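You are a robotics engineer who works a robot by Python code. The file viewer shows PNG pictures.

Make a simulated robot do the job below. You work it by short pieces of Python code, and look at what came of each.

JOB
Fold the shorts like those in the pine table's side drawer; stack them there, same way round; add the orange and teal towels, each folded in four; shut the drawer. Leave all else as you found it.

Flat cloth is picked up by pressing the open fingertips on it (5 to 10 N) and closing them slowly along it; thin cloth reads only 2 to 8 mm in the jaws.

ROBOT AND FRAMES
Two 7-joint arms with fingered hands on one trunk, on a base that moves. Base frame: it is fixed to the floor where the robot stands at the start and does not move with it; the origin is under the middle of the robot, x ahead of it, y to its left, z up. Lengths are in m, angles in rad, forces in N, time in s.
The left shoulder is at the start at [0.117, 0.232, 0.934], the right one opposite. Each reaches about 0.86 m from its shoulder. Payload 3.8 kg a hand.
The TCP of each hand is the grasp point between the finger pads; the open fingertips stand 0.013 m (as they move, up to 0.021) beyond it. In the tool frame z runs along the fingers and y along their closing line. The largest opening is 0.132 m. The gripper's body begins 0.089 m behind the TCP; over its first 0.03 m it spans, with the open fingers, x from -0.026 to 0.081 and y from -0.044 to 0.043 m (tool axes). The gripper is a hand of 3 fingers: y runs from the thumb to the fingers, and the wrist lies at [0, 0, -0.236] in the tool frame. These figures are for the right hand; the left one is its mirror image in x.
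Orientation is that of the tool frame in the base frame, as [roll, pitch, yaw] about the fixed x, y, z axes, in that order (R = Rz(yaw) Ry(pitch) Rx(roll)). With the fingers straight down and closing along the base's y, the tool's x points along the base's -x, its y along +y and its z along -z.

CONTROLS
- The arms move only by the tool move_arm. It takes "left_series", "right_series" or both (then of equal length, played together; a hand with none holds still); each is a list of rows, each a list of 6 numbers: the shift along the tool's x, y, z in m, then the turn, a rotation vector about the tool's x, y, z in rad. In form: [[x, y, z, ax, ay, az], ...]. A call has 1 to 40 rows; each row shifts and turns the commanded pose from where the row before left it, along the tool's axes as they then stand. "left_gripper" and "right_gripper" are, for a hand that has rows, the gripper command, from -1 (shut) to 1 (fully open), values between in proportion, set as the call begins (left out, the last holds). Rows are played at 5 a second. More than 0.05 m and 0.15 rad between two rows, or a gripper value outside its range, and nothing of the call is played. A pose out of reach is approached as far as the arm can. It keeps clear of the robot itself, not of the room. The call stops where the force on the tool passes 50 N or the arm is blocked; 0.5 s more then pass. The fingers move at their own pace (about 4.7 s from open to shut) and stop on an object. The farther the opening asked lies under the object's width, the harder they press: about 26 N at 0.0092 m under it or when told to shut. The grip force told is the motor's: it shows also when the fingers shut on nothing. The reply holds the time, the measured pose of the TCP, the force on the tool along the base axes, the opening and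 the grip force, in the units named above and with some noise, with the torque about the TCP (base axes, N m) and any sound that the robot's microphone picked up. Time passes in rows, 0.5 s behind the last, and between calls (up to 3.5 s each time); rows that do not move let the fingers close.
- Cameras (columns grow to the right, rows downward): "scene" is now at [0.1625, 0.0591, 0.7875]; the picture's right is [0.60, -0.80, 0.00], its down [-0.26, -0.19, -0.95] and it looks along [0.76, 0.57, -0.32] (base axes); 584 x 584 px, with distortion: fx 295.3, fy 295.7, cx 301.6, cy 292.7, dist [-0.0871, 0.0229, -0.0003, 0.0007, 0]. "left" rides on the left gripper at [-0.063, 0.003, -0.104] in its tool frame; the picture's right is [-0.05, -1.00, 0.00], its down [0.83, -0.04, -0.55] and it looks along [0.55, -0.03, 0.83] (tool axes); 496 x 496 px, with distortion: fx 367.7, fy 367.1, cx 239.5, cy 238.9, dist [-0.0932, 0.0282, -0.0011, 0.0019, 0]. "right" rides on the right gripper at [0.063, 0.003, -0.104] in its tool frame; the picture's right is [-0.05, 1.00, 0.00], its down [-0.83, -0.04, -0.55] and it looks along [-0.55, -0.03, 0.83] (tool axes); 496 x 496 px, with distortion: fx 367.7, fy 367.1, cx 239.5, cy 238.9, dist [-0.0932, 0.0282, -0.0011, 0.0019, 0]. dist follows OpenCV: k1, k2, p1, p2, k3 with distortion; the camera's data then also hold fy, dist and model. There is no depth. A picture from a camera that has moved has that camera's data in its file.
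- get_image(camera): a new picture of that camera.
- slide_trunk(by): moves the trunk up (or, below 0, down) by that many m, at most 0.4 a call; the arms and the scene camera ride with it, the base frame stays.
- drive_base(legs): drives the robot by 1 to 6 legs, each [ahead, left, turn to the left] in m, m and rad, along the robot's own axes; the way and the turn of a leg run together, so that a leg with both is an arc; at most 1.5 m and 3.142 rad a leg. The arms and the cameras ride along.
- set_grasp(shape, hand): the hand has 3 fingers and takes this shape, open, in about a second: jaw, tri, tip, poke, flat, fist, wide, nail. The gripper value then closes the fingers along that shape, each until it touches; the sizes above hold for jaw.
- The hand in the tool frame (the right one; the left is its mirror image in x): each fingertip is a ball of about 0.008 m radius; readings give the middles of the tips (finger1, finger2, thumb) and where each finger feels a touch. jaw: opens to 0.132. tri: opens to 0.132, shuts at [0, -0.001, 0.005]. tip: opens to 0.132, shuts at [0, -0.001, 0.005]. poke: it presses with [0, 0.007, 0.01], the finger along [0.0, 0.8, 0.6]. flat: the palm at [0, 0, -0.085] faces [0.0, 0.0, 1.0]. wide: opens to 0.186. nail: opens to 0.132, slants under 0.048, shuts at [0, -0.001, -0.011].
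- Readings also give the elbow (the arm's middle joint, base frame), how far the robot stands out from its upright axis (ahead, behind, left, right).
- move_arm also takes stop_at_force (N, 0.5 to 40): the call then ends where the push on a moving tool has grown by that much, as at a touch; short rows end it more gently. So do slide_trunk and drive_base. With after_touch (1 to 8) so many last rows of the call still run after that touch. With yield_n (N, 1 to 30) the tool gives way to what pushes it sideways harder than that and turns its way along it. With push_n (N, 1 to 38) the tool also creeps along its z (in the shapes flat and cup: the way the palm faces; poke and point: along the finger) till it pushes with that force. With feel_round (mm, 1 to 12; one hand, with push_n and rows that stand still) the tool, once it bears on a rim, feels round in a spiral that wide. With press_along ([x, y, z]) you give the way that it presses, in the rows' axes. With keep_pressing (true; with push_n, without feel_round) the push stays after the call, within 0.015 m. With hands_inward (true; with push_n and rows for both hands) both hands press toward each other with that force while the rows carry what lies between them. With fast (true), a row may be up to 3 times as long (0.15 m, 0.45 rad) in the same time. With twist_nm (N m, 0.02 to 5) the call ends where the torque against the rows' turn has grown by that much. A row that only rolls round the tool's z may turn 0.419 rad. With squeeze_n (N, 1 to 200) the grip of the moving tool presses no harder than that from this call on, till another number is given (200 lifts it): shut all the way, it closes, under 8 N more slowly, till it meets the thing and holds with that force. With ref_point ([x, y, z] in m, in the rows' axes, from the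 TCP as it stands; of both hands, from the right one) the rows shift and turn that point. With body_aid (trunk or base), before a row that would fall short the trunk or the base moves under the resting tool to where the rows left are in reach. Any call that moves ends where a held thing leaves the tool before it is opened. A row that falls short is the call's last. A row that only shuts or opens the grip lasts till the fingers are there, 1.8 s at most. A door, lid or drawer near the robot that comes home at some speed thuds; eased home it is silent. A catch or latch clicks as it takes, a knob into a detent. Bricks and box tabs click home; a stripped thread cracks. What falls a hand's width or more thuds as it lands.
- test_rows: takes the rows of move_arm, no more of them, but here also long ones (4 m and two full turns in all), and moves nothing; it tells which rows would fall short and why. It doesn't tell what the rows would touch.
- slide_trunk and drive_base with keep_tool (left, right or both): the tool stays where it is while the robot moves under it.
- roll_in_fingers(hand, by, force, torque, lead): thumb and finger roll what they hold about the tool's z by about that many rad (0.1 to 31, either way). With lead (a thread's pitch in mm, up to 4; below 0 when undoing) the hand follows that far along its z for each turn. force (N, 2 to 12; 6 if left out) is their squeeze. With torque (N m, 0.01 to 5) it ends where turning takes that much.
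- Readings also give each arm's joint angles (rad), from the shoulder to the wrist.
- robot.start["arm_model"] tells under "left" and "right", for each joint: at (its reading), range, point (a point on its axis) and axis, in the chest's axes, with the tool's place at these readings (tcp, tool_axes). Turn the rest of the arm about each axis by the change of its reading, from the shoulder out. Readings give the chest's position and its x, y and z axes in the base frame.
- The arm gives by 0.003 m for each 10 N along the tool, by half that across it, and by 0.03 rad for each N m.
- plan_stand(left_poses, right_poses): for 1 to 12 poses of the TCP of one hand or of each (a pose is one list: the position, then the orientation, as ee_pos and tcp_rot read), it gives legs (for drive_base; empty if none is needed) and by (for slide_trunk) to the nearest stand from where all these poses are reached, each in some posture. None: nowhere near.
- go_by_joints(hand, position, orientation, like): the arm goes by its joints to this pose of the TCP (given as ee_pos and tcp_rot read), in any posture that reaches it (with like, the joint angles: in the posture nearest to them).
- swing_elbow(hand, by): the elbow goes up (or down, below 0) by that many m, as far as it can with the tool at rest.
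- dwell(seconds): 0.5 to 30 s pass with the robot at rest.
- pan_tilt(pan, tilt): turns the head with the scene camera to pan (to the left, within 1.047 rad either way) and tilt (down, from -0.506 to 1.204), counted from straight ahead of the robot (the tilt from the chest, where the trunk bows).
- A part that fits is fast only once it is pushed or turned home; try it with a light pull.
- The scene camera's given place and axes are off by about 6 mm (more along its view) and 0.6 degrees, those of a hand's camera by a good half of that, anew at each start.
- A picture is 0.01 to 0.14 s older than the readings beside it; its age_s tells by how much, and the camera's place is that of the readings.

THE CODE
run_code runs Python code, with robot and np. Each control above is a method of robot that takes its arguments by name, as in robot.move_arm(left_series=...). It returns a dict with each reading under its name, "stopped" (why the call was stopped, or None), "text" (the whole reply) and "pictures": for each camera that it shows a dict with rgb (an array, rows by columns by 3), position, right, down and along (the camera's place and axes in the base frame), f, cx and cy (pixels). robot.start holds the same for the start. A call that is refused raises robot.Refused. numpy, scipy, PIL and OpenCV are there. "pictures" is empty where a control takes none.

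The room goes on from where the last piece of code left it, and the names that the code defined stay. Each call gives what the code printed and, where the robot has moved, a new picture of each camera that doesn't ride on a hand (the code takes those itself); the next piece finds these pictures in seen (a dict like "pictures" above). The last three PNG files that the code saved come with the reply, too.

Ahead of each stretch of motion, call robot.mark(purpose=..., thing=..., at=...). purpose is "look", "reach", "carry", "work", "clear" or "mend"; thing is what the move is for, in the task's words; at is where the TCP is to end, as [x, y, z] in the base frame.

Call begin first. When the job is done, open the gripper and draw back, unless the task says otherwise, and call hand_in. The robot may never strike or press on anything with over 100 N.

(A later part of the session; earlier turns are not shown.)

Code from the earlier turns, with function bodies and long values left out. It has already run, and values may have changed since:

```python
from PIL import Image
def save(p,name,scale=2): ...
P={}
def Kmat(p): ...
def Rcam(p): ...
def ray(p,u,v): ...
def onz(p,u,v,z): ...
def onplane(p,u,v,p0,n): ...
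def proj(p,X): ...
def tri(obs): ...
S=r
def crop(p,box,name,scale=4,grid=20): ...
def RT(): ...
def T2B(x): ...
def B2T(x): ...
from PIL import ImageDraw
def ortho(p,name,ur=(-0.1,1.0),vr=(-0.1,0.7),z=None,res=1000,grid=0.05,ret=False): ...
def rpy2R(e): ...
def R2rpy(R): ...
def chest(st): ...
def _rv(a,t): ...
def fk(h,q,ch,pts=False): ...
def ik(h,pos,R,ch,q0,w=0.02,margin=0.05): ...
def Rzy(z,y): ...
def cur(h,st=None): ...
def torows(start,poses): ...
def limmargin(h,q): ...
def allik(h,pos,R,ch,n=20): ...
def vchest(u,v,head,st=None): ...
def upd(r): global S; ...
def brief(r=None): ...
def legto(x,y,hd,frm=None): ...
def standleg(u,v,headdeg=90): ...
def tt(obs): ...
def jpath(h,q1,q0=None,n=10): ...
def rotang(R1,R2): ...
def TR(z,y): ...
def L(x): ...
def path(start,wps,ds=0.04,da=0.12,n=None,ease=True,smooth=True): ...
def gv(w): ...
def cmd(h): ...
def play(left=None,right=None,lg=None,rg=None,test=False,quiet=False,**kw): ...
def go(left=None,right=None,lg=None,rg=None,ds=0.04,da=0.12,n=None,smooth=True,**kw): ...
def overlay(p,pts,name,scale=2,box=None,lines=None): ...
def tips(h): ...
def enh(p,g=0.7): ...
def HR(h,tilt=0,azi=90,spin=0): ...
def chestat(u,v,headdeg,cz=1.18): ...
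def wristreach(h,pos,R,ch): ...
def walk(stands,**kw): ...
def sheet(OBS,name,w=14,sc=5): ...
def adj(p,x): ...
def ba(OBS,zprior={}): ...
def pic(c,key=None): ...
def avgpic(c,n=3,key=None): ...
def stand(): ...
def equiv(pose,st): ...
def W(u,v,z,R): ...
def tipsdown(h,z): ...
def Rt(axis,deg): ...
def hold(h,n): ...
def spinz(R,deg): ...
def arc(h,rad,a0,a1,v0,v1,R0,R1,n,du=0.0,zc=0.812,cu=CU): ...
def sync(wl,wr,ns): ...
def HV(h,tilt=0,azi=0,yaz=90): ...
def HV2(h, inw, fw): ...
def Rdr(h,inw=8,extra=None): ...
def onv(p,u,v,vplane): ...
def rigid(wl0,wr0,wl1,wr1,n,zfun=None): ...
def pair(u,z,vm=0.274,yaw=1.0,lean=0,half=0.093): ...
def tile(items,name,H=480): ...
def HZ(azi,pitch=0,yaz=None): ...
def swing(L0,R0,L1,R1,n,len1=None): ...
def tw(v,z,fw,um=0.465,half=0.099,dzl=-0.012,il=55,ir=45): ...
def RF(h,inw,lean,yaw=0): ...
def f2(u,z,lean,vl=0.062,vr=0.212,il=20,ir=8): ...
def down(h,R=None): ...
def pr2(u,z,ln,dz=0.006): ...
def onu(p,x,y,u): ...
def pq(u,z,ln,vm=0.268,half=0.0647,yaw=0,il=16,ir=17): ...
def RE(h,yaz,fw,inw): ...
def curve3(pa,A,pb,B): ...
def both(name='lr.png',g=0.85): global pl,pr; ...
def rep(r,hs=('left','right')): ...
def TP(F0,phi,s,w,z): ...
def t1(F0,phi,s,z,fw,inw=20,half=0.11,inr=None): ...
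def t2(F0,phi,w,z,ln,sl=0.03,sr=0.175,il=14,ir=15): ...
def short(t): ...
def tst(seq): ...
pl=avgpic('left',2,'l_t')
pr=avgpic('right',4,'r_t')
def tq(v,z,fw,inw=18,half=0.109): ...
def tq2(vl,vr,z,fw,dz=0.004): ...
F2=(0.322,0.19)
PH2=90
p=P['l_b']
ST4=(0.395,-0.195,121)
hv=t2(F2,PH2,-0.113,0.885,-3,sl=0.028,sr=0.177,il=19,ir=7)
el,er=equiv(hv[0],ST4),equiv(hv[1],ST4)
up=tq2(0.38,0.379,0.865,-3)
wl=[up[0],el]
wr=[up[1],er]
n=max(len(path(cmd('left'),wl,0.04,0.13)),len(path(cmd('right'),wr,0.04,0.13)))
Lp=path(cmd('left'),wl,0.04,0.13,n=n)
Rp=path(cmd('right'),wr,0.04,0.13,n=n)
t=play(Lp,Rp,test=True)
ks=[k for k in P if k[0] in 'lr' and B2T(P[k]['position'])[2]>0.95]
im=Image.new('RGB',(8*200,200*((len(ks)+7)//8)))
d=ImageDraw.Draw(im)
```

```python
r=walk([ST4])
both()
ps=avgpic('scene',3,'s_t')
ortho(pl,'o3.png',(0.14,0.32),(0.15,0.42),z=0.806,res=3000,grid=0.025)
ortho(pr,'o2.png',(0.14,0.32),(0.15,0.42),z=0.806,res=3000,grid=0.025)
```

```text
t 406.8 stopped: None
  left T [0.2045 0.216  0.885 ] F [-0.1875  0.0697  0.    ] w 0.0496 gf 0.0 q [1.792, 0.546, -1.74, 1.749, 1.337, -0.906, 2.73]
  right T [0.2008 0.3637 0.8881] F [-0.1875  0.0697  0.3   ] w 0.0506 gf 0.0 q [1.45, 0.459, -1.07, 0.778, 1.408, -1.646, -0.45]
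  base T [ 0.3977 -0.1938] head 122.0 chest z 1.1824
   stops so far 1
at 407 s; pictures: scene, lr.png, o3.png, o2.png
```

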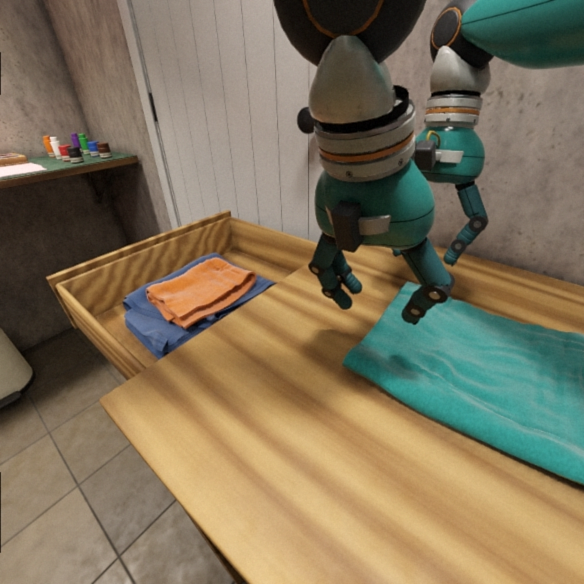

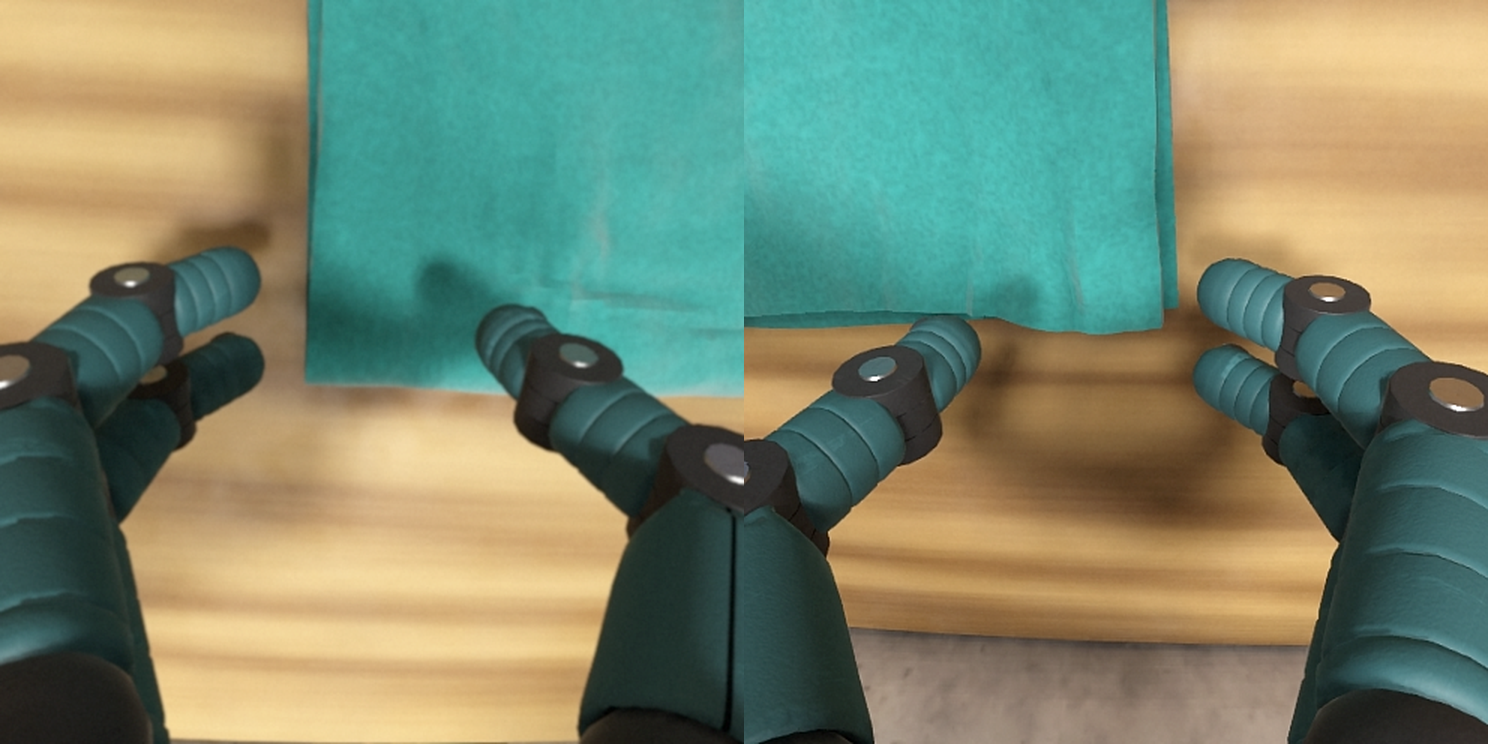

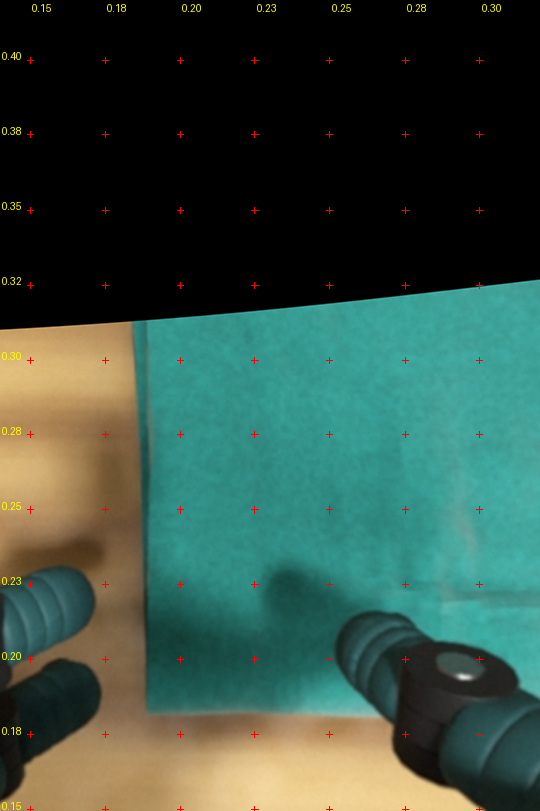

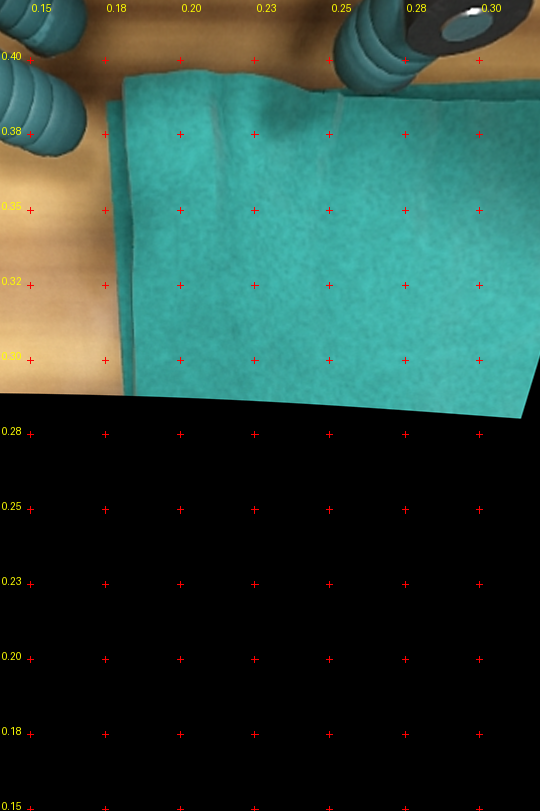

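```python
RL=RF('left',15,-2,yaw=3);RR=RF('right',8,-3.5,yaw=3)
print(tst([(W(0.209,0.216,0.813,RL),W(0.199,0.361,0.816,RR))]))
Lp=path(cmd('left'),[W(0.209,0.216,0.828,RL)],n=5);Rp=path(cmd('right'),[W(0.199,0.361,0.832,RR)],n=5)
t=play(Lp,Rp,test=True)
if 'every row' in t['text'] and tst([(W(0.209,0.216,0.813,RL),W(0.199,0.361,0.816,RR))])=='OK':
    r=play(Lp,Rp,quiet=True)
    r=play(hold('left',7),hold('right',7),push_n=7,quiet=True);rep(r);print(B2T(tips('left')),B2T(tips('right')))
    both()
```

```text
OK
TEST: every row is in reach
left None [0.2083 0.2189 0.8165] F [-1.2 -1.5  7.6] w 0.0502 touch [None, [0.0162, 0.0333, 0.0138], None] tips [[-0.0126, 0.0333, 0.0052], [0.0118, 0.0336, 0.0039], [0.0001, -0.0338, 0.0043]]
right None [0.1986 0.359  0.8191] F [-0.5  1.   8.5] w 0.0509 touch [None, [-0.016, 0.0321, 0.0137], None] tips [[0.0119, 0.033, 0.0047], [-0.0117, 0.0321, 0.005], [0.0002, -0.0343, 0.0043]]
[[0.1744 0.2307 0.8138]
 [0.1755 0.2068 0.8087]
 [0.2421 0.2217 0.8133]] [[0.1665 0.3448 0.8142]
 [0.1664 0.3682 0.8108]
 [0.2331 0.3601 0.8168]]
at 410 s; pictures: scene, lr.png
```

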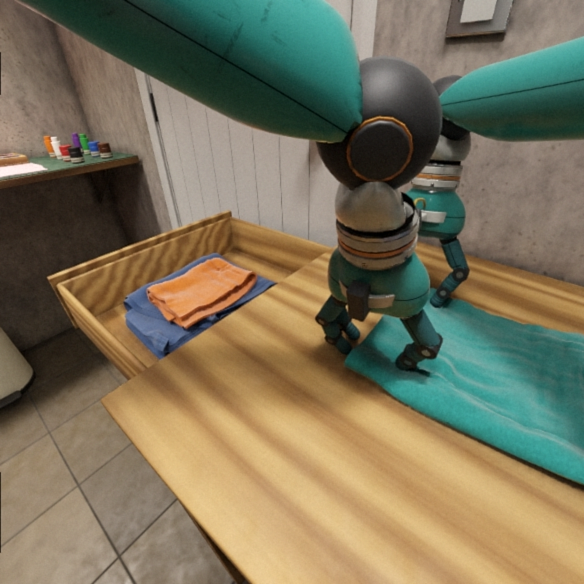

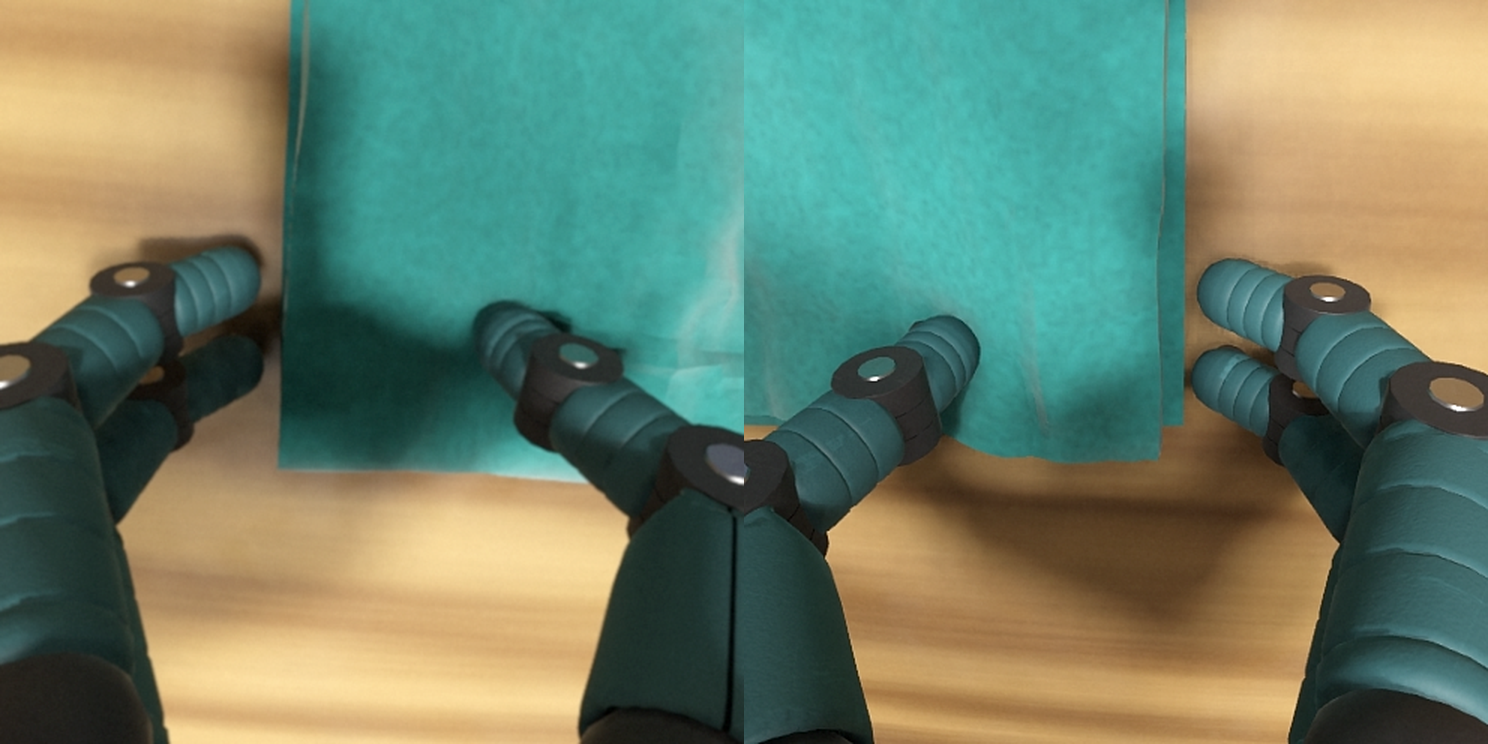

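```python
robot.mark(purpose='work',thing='teal towel: second fold',at=list(T2B([0.41,0.362,0.845])))
r=play(hold('left',11),hold('right',11),lg=-1,rg=-1,push_n=6,quiet=True);rep(r)
if S['left_grip_width']>0.003 and S['right_grip_width']>0.003:
    wl=[W(0.222,0.219,0.852,RF('left',15,0,yaw=3)),W(0.262,0.219,0.888,RF('left',15,4,yaw=3))]
    wr=[W(0.213,0.359,0.855,RF('right',10,0,yaw=3)),W(0.254,0.36,0.891,RF('right',14,4,yaw=3))]
    Lp=path(cmd('left'),wl,n=7);Rp=path(cmd('right'),wr,n=7)
    t=play(Lp,Rp,test=True)
    if 'every row' in t['text']:
        r=play(Lp,Rp,quiet=True);rep(r)
both()
ps=avgpic('scene',3,'s_t'); crop(enh(ps,0.8),(300,200,584,500),'s_a.png',4,0)
```

```text
left None [0.2092 0.2205 0.8153] F [ 0.8 -0.3  7.3] w 0.0077 touch None tips [[-0.012, 0.0041, 0.006], [0.0115, 0.0146, 0.0014], [-0.0001, -0.0093, 0.002]]
right None [0.1992 0.3581 0.8187] F [0.  0.  6.1] w 0.0048 touch None tips [[0.0126, 0.0032, 0.0064], [-0.0121, 0.0038, 0.0049], [0.0004, -0.016, 0.003]]
TEST: every row is in reach
left None [0.2606 0.2186 0.8849] F [-0.1  0.9 -0.2] w 0.0058 touch None tips [[-0.0115, 0.0039, 0.0072], [0.012, 0.0181, 0.0022], [0.0009, -0.0082, 0.0032]]
right None [0.2539 0.3606 0.8882] F [-0.5 -1.   0.3] w 0.0048 touch None tips [[0.0126, 0.0032, 0.0064], [-0.0121, 0.0038, 0.0049], [0.0004, -0.016, 0.003]]
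at 417 s; pictures: scene, lr.png, s_a.png
```

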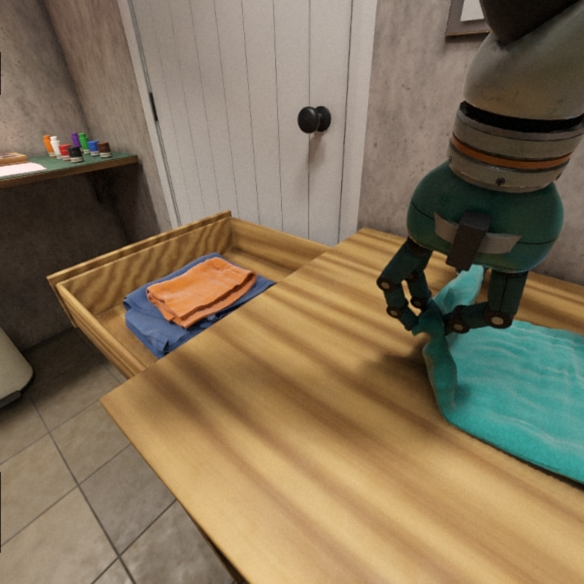

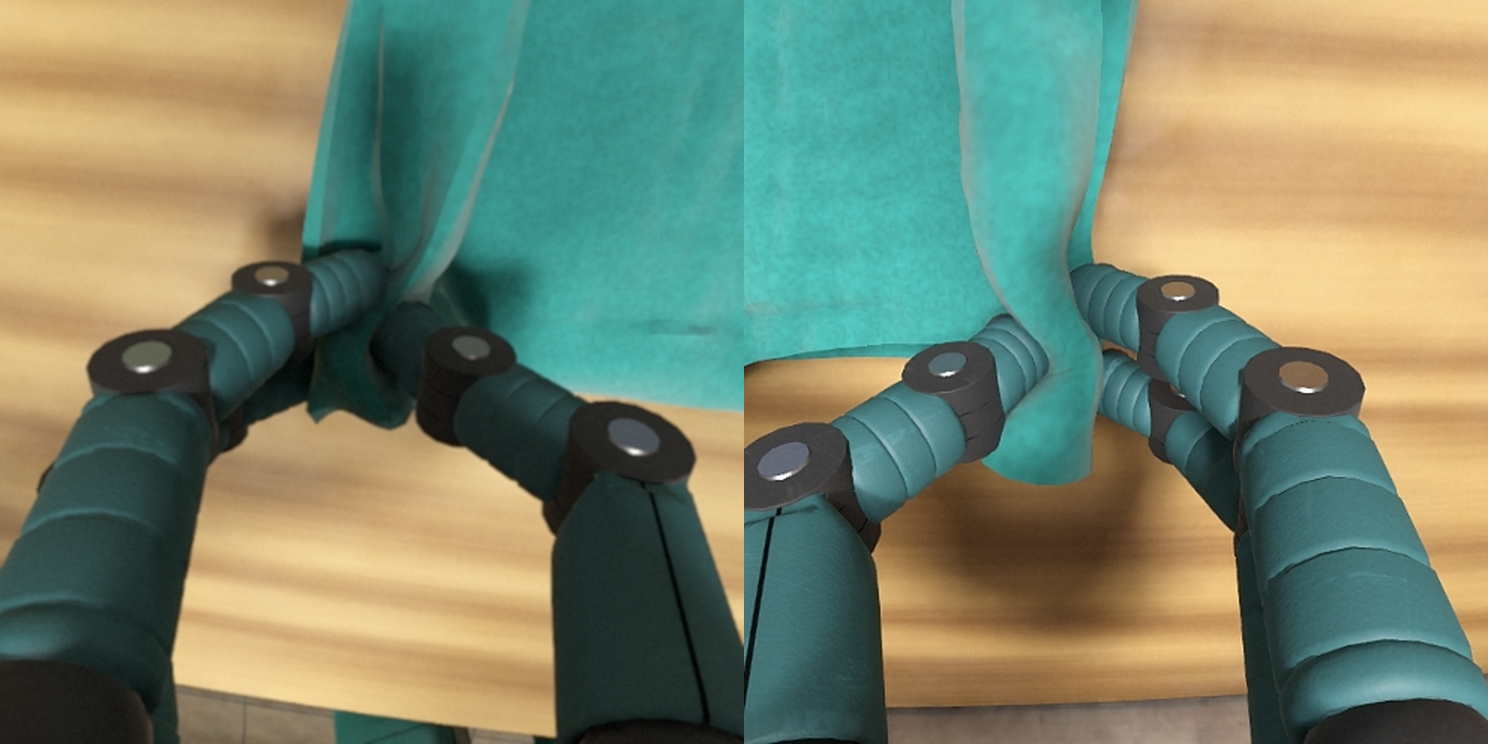

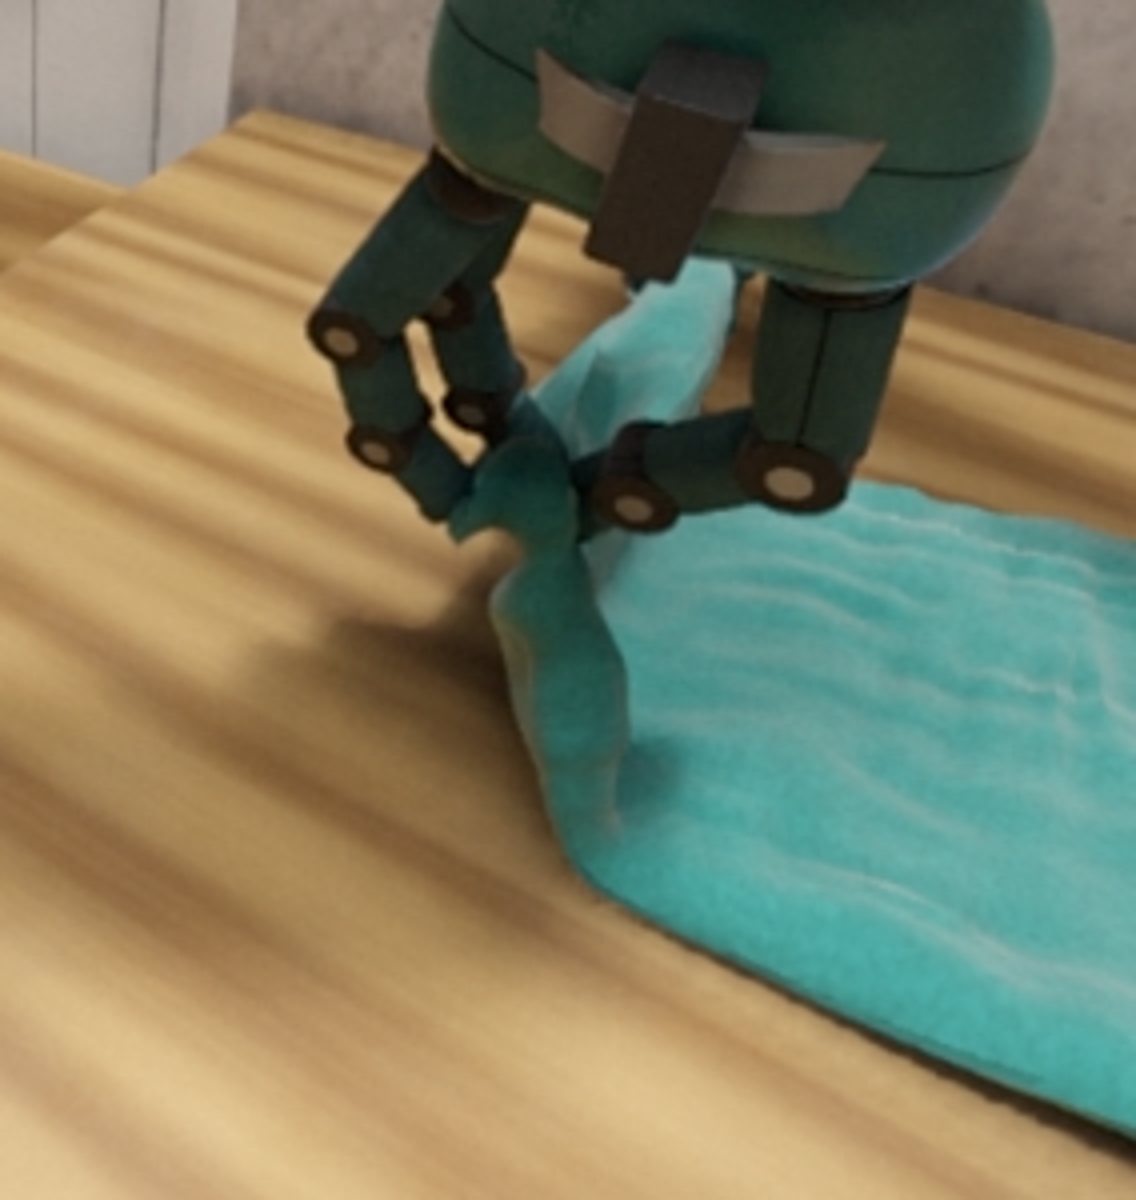

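```python
wl=[W(0.308,0.221,0.902,RF('left',14,8,yaw=3)),W(0.357,0.223,0.892,RF('left',13,15,yaw=3)),W(0.387,0.224,0.856,RF('left',12,21,yaw=3))]
wr=[W(0.300,0.362,0.905,RF('right',17,8,yaw=3)),W(0.349,0.363,0.895,RF('right',19,15,yaw=3)),W(0.379,0.364,0.860,RF('right',20,21,yaw=3))]
Lp=path(cmd('left'),wl,n=10);Rp=path(cmd('right'),wr,n=10)
t=play(Lp,Rp,test=True)
if 'every row' in t['text']:
    r=play(Lp,Rp,quiet=True);rep(r)
both()
ortho(pl,'o3.png',(0.27,0.49),(0.15,0.42),z=0.803,res=3000,grid=0.025)
ortho(pr,'o2.png',(0.27,0.49),(0.15,0.42),z=0.803,res=3000,grid=0.025)
```

```text
TEST: every row is in reach
left None [0.3861 0.2237 0.8528] F [-0.4  0.3 -0.2] w 0.0054 touch None tips [[-0.0115, 0.0039, 0.0072], [0.012, 0.0181, 0.0022], [0.0009, -0.0082, 0.0032]]
right None [0.3793 0.3644 0.857 ] F [-0.3 -0.6  0.2] w 0.0045 touch None tips [[0.0126, 0.0032, 0.0064], [-0.012, 0.0054, 0.005], [-0.0002, -0.0163, 0.0031]]
at 420 s; pictures: scene, lr.png, o3.png, o2.png
```

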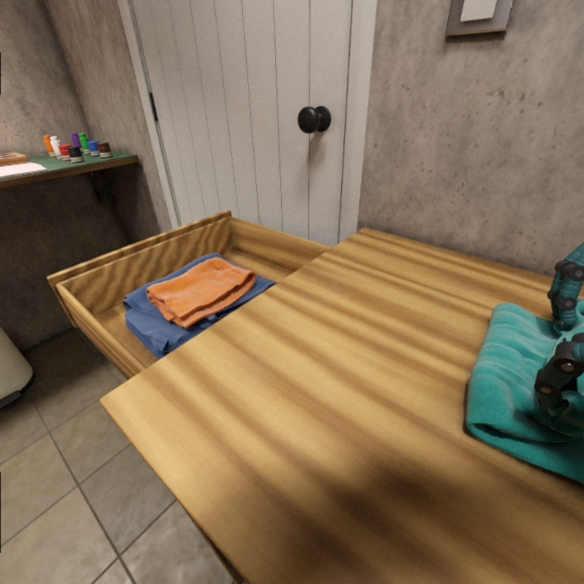

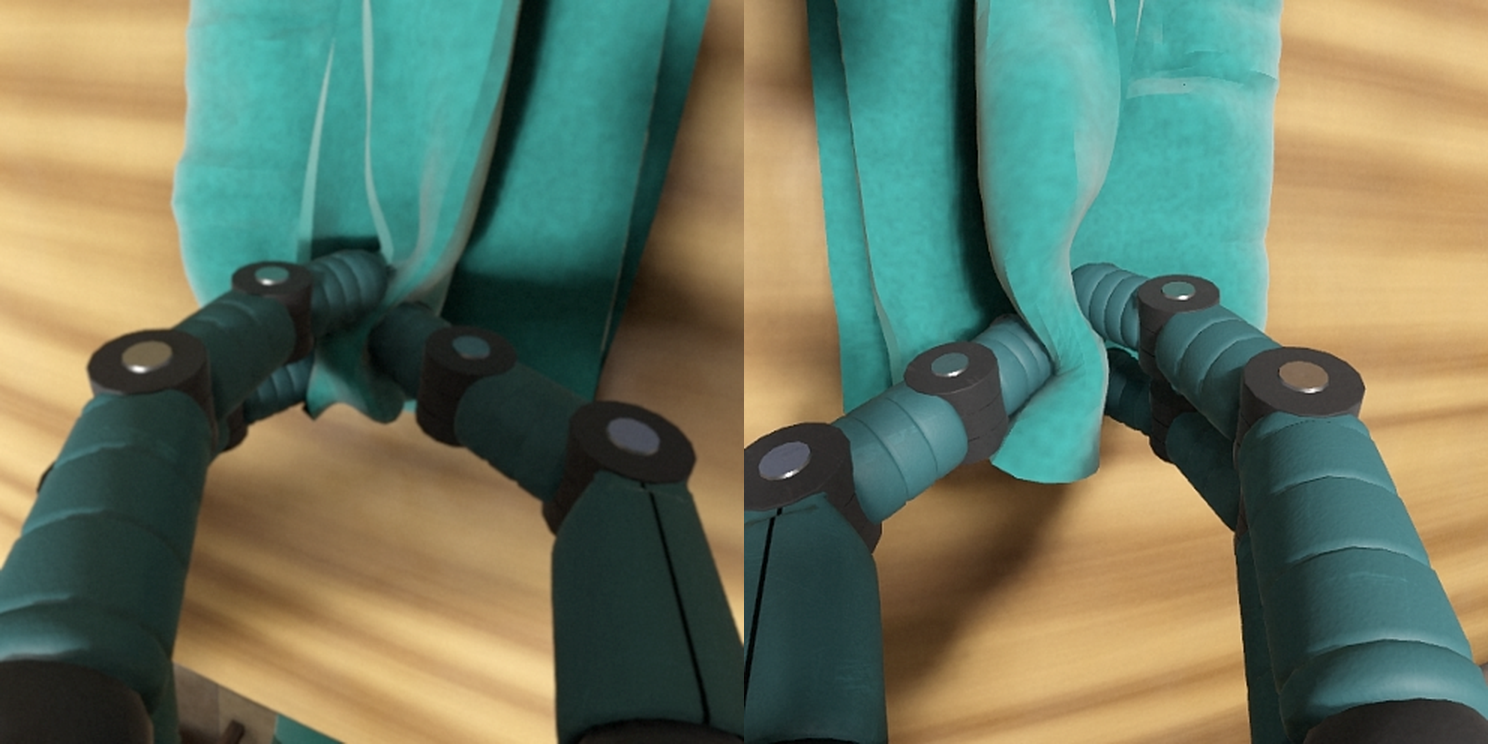

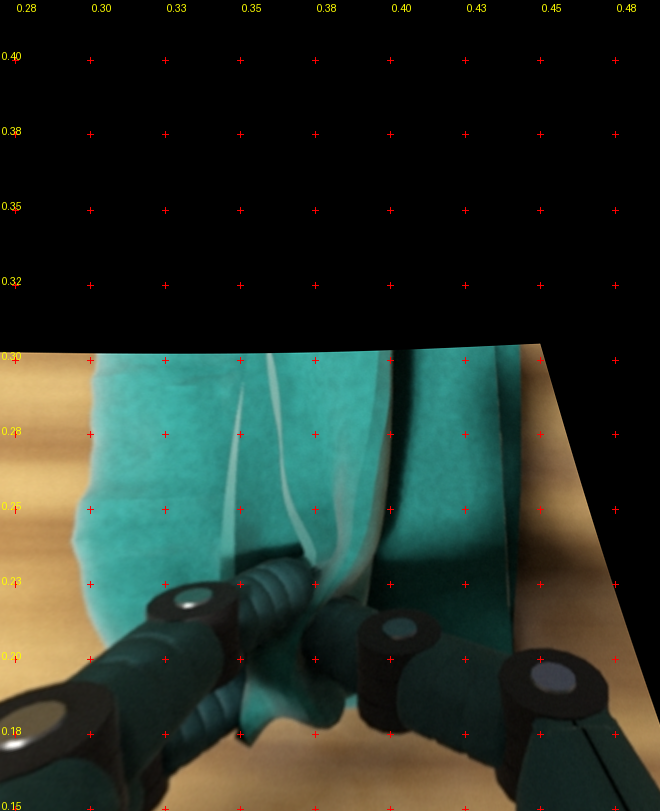

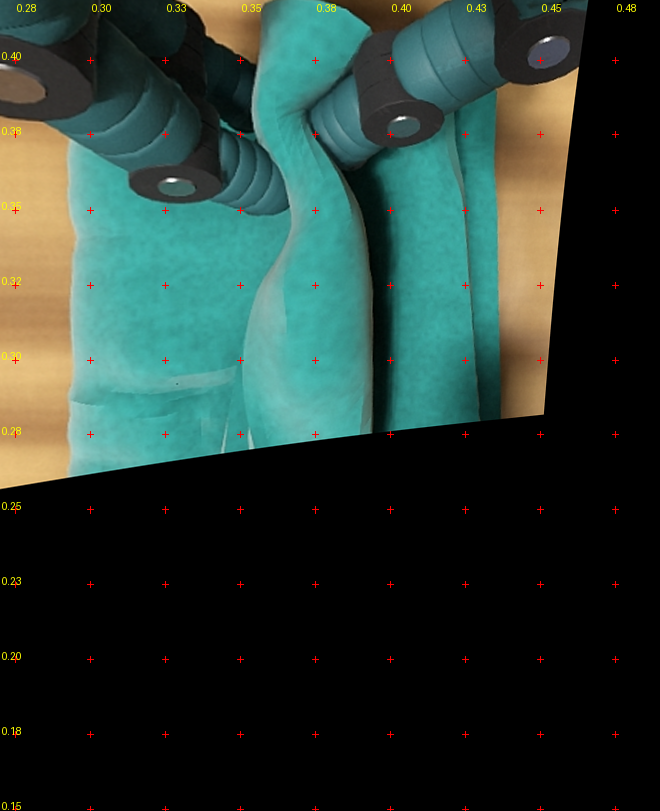

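```python
RL=RF('left',12,22,yaw=3);RR=RF('right',20,22,yaw=3)
Lp,Rp=sync([W(0.390,0.224,0.840,RL)],[W(0.383,0.364,0.845,RR)],[2])
r=play(Lp,Rp,quiet=True)
robot.mark(purpose='clear',thing='teal towel',at=list(T2B([0.48,0.364,0.86])))
Lp,Rp=sync([W(0.392,0.224,0.840,RL),W(0.394,0.224,0.840,RL)],[W(0.385,0.364,0.845,RR),W(0.387,0.364,0.845,RR)],[3,3])
r=play(Lp,Rp,lg=gv(0.04),rg=gv(0.04),quiet=True);rep(r);print(B2T(tips('left')),B2T(tips('right')))
both()
```

```text
left None [0.3934 0.2237 0.8358] F [-0.4 -0.1  0.1] w 0.04 touch None tips [[-0.0126, 0.0284, 0.0046], [0.0117, 0.0279, 0.0056], [-0.0005, -0.0289, 0.0038]]
right None [0.3865 0.3645 0.8417] F [-0.3  0.3  0.7] w 0.0419 touch None tips [[0.0117, 0.0292, 0.0048], [-0.0122, 0.0279, 0.005], [0.0007, -0.0289, 0.004]]
[[0.3657 0.2357 0.8446]
 [0.365  0.2121 0.8389]
 [0.4187 0.2262 0.8217]] [[0.36   0.3504 0.8522]
 [0.3568 0.3726 0.8439]
 [0.4121 0.3639 0.8276]]
at 423 s; pictures: scene, lr.png
```

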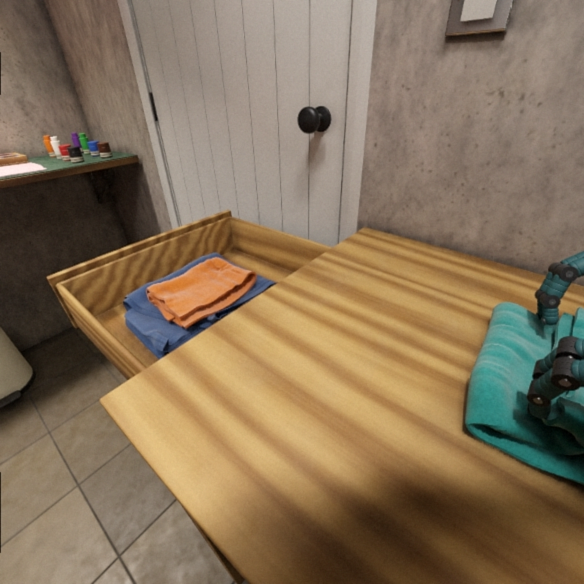

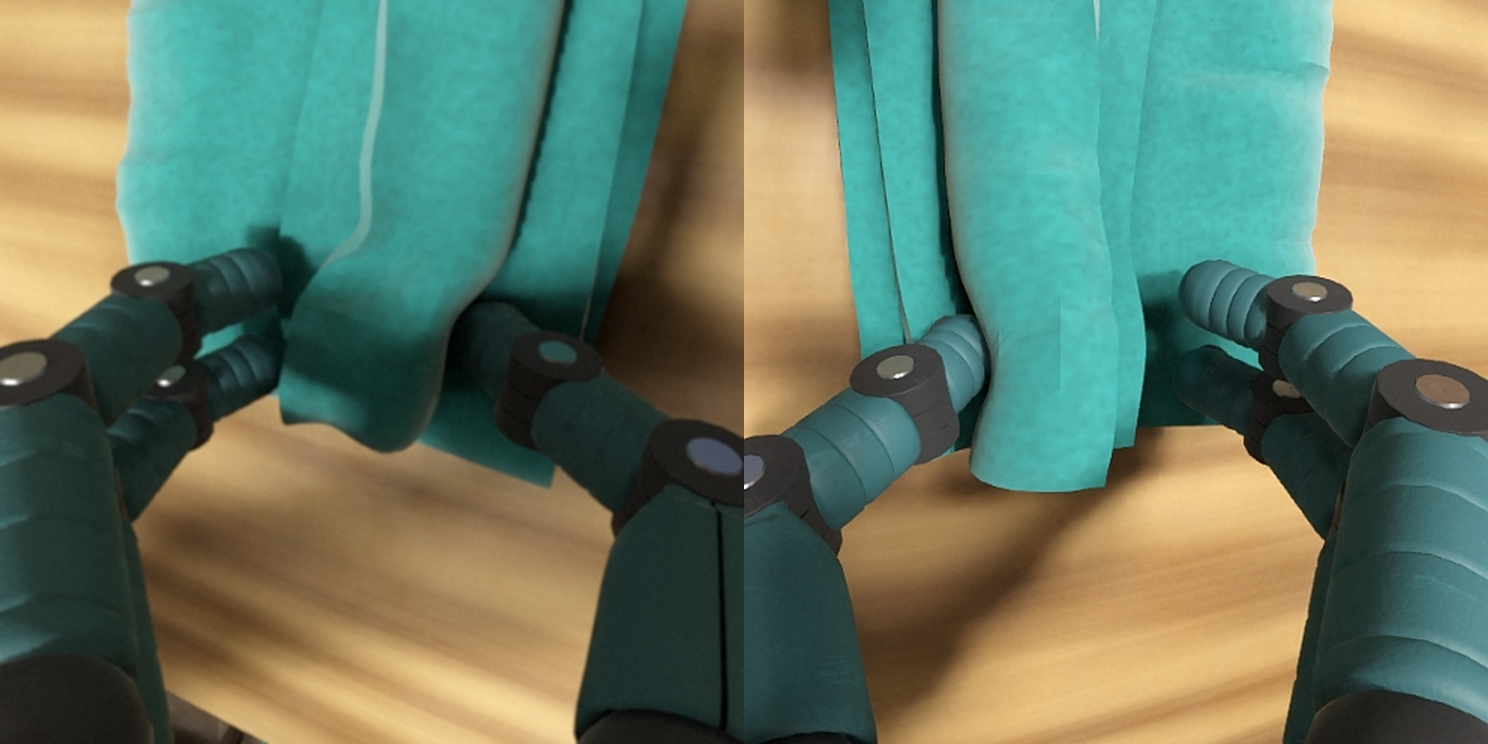

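```python
robot.mark(purpose='look',thing='teal towel',at=list(cur('right')[0]))
r=upd(robot.pan_tilt(pan=-0.75,tilt=0.7))
ps=avgpic('scene',6,'s_t'); crop(enh(ps,0.75),(200,180,480,400),'c1.png',5,20)
both()
```

```text
at 425 s; pictures: scene, c1.png, lr.png
```

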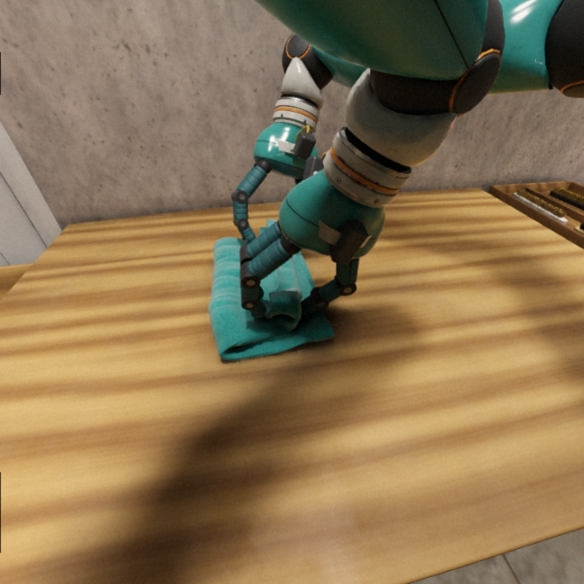

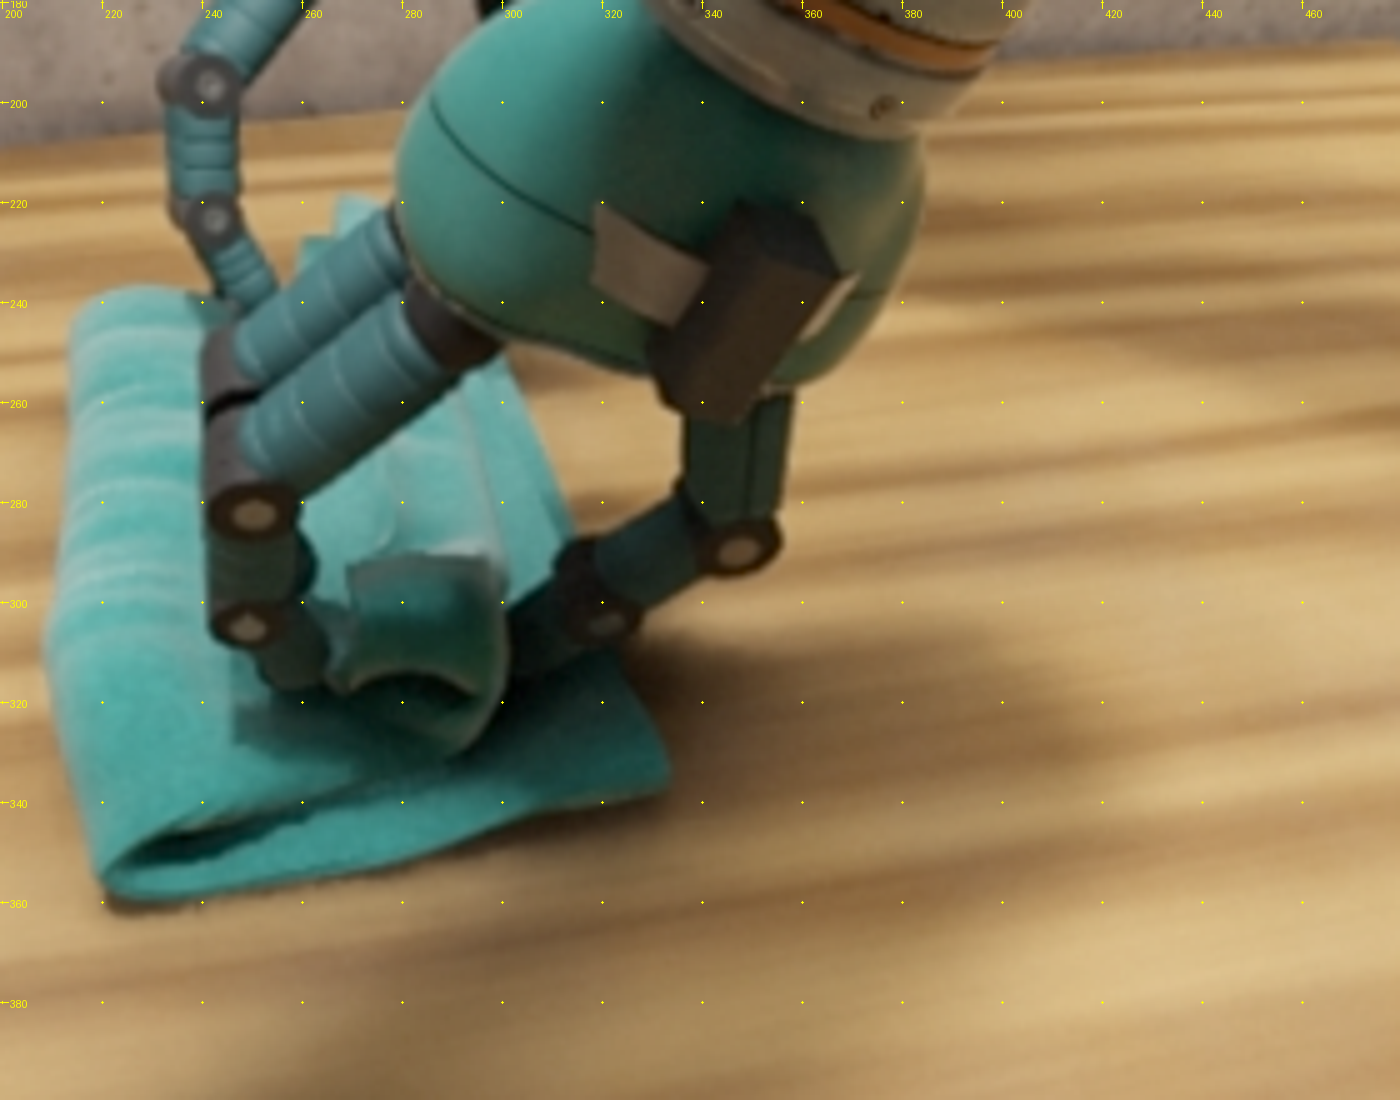

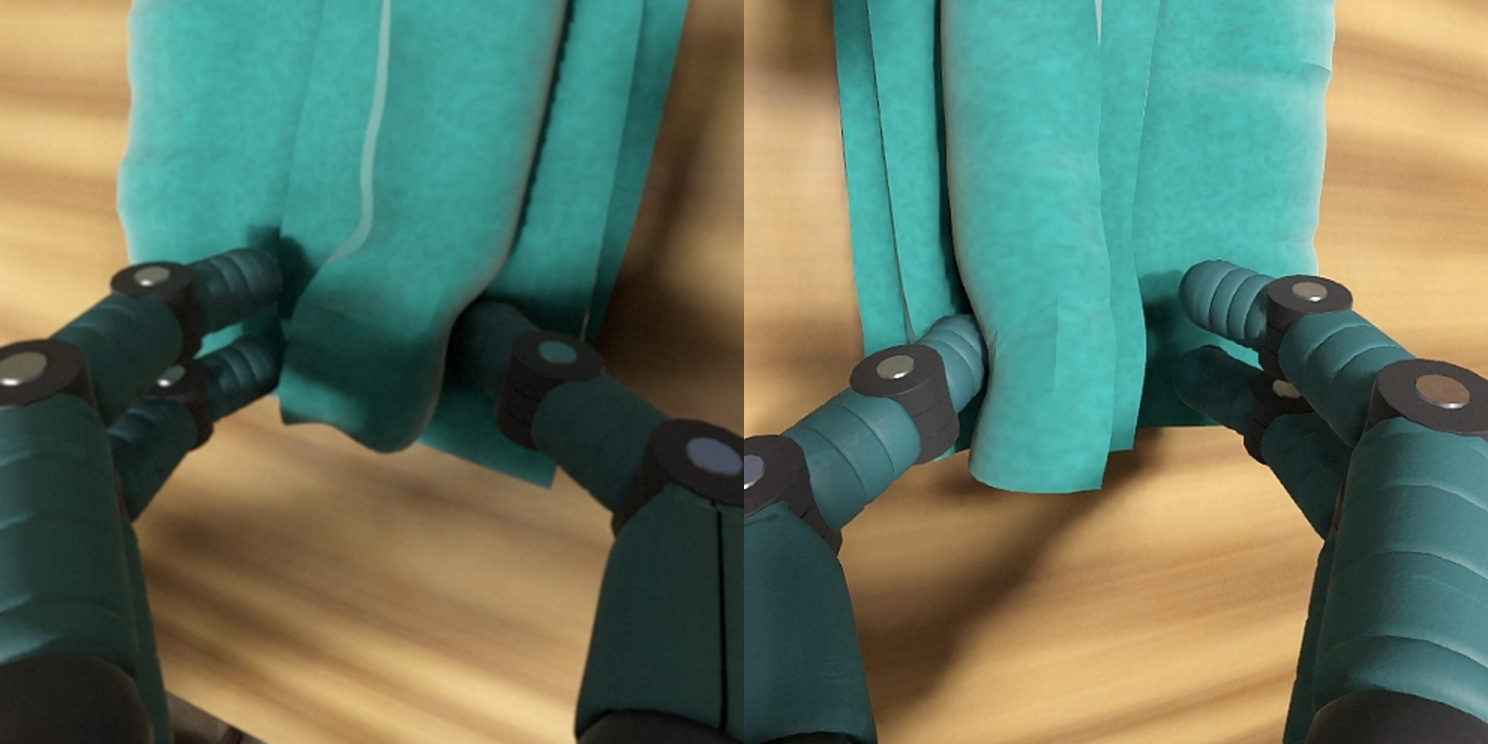

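```python
def pr3(u,z,ln,dz=0.005): return W(u,0.225,z,RF('left',12,ln,3)),W(u-0.007,0.364,z+dz,RF('right',20,ln,3))
sq=[pr3(0.41,0.836,14),pr3(0.485,0.836,6),pr3(0.487,0.87,4)]
Lp,Rp=sync([s[0] for s in sq],[s[1] for s in sq],[3,8,3])
robot.mark(purpose='clear',thing='teal towel',at=list(sq[-1][1][0]))
t=play(Lp,Rp,test=True)
if 'every row' in t['text']:
    r=play(Lp,Rp,quiet=True);rep(r)
ps=avgpic('scene',6,'s_t'); crop(enh(ps,0.75),(190,190,420,390),'c1.png',6,20)
both()
```

```text
TEST: left hand would fall short: row 11 (row 11: joint 2 at its end (1 is at the shoulder); short by 0.008 m and 0.017 rad; another posture of the arm reaches the last pose; with body_aid the robot looks for a place from which the rows are in reach)
at 425 s; pictures: scene, c1.png, lr.png
```

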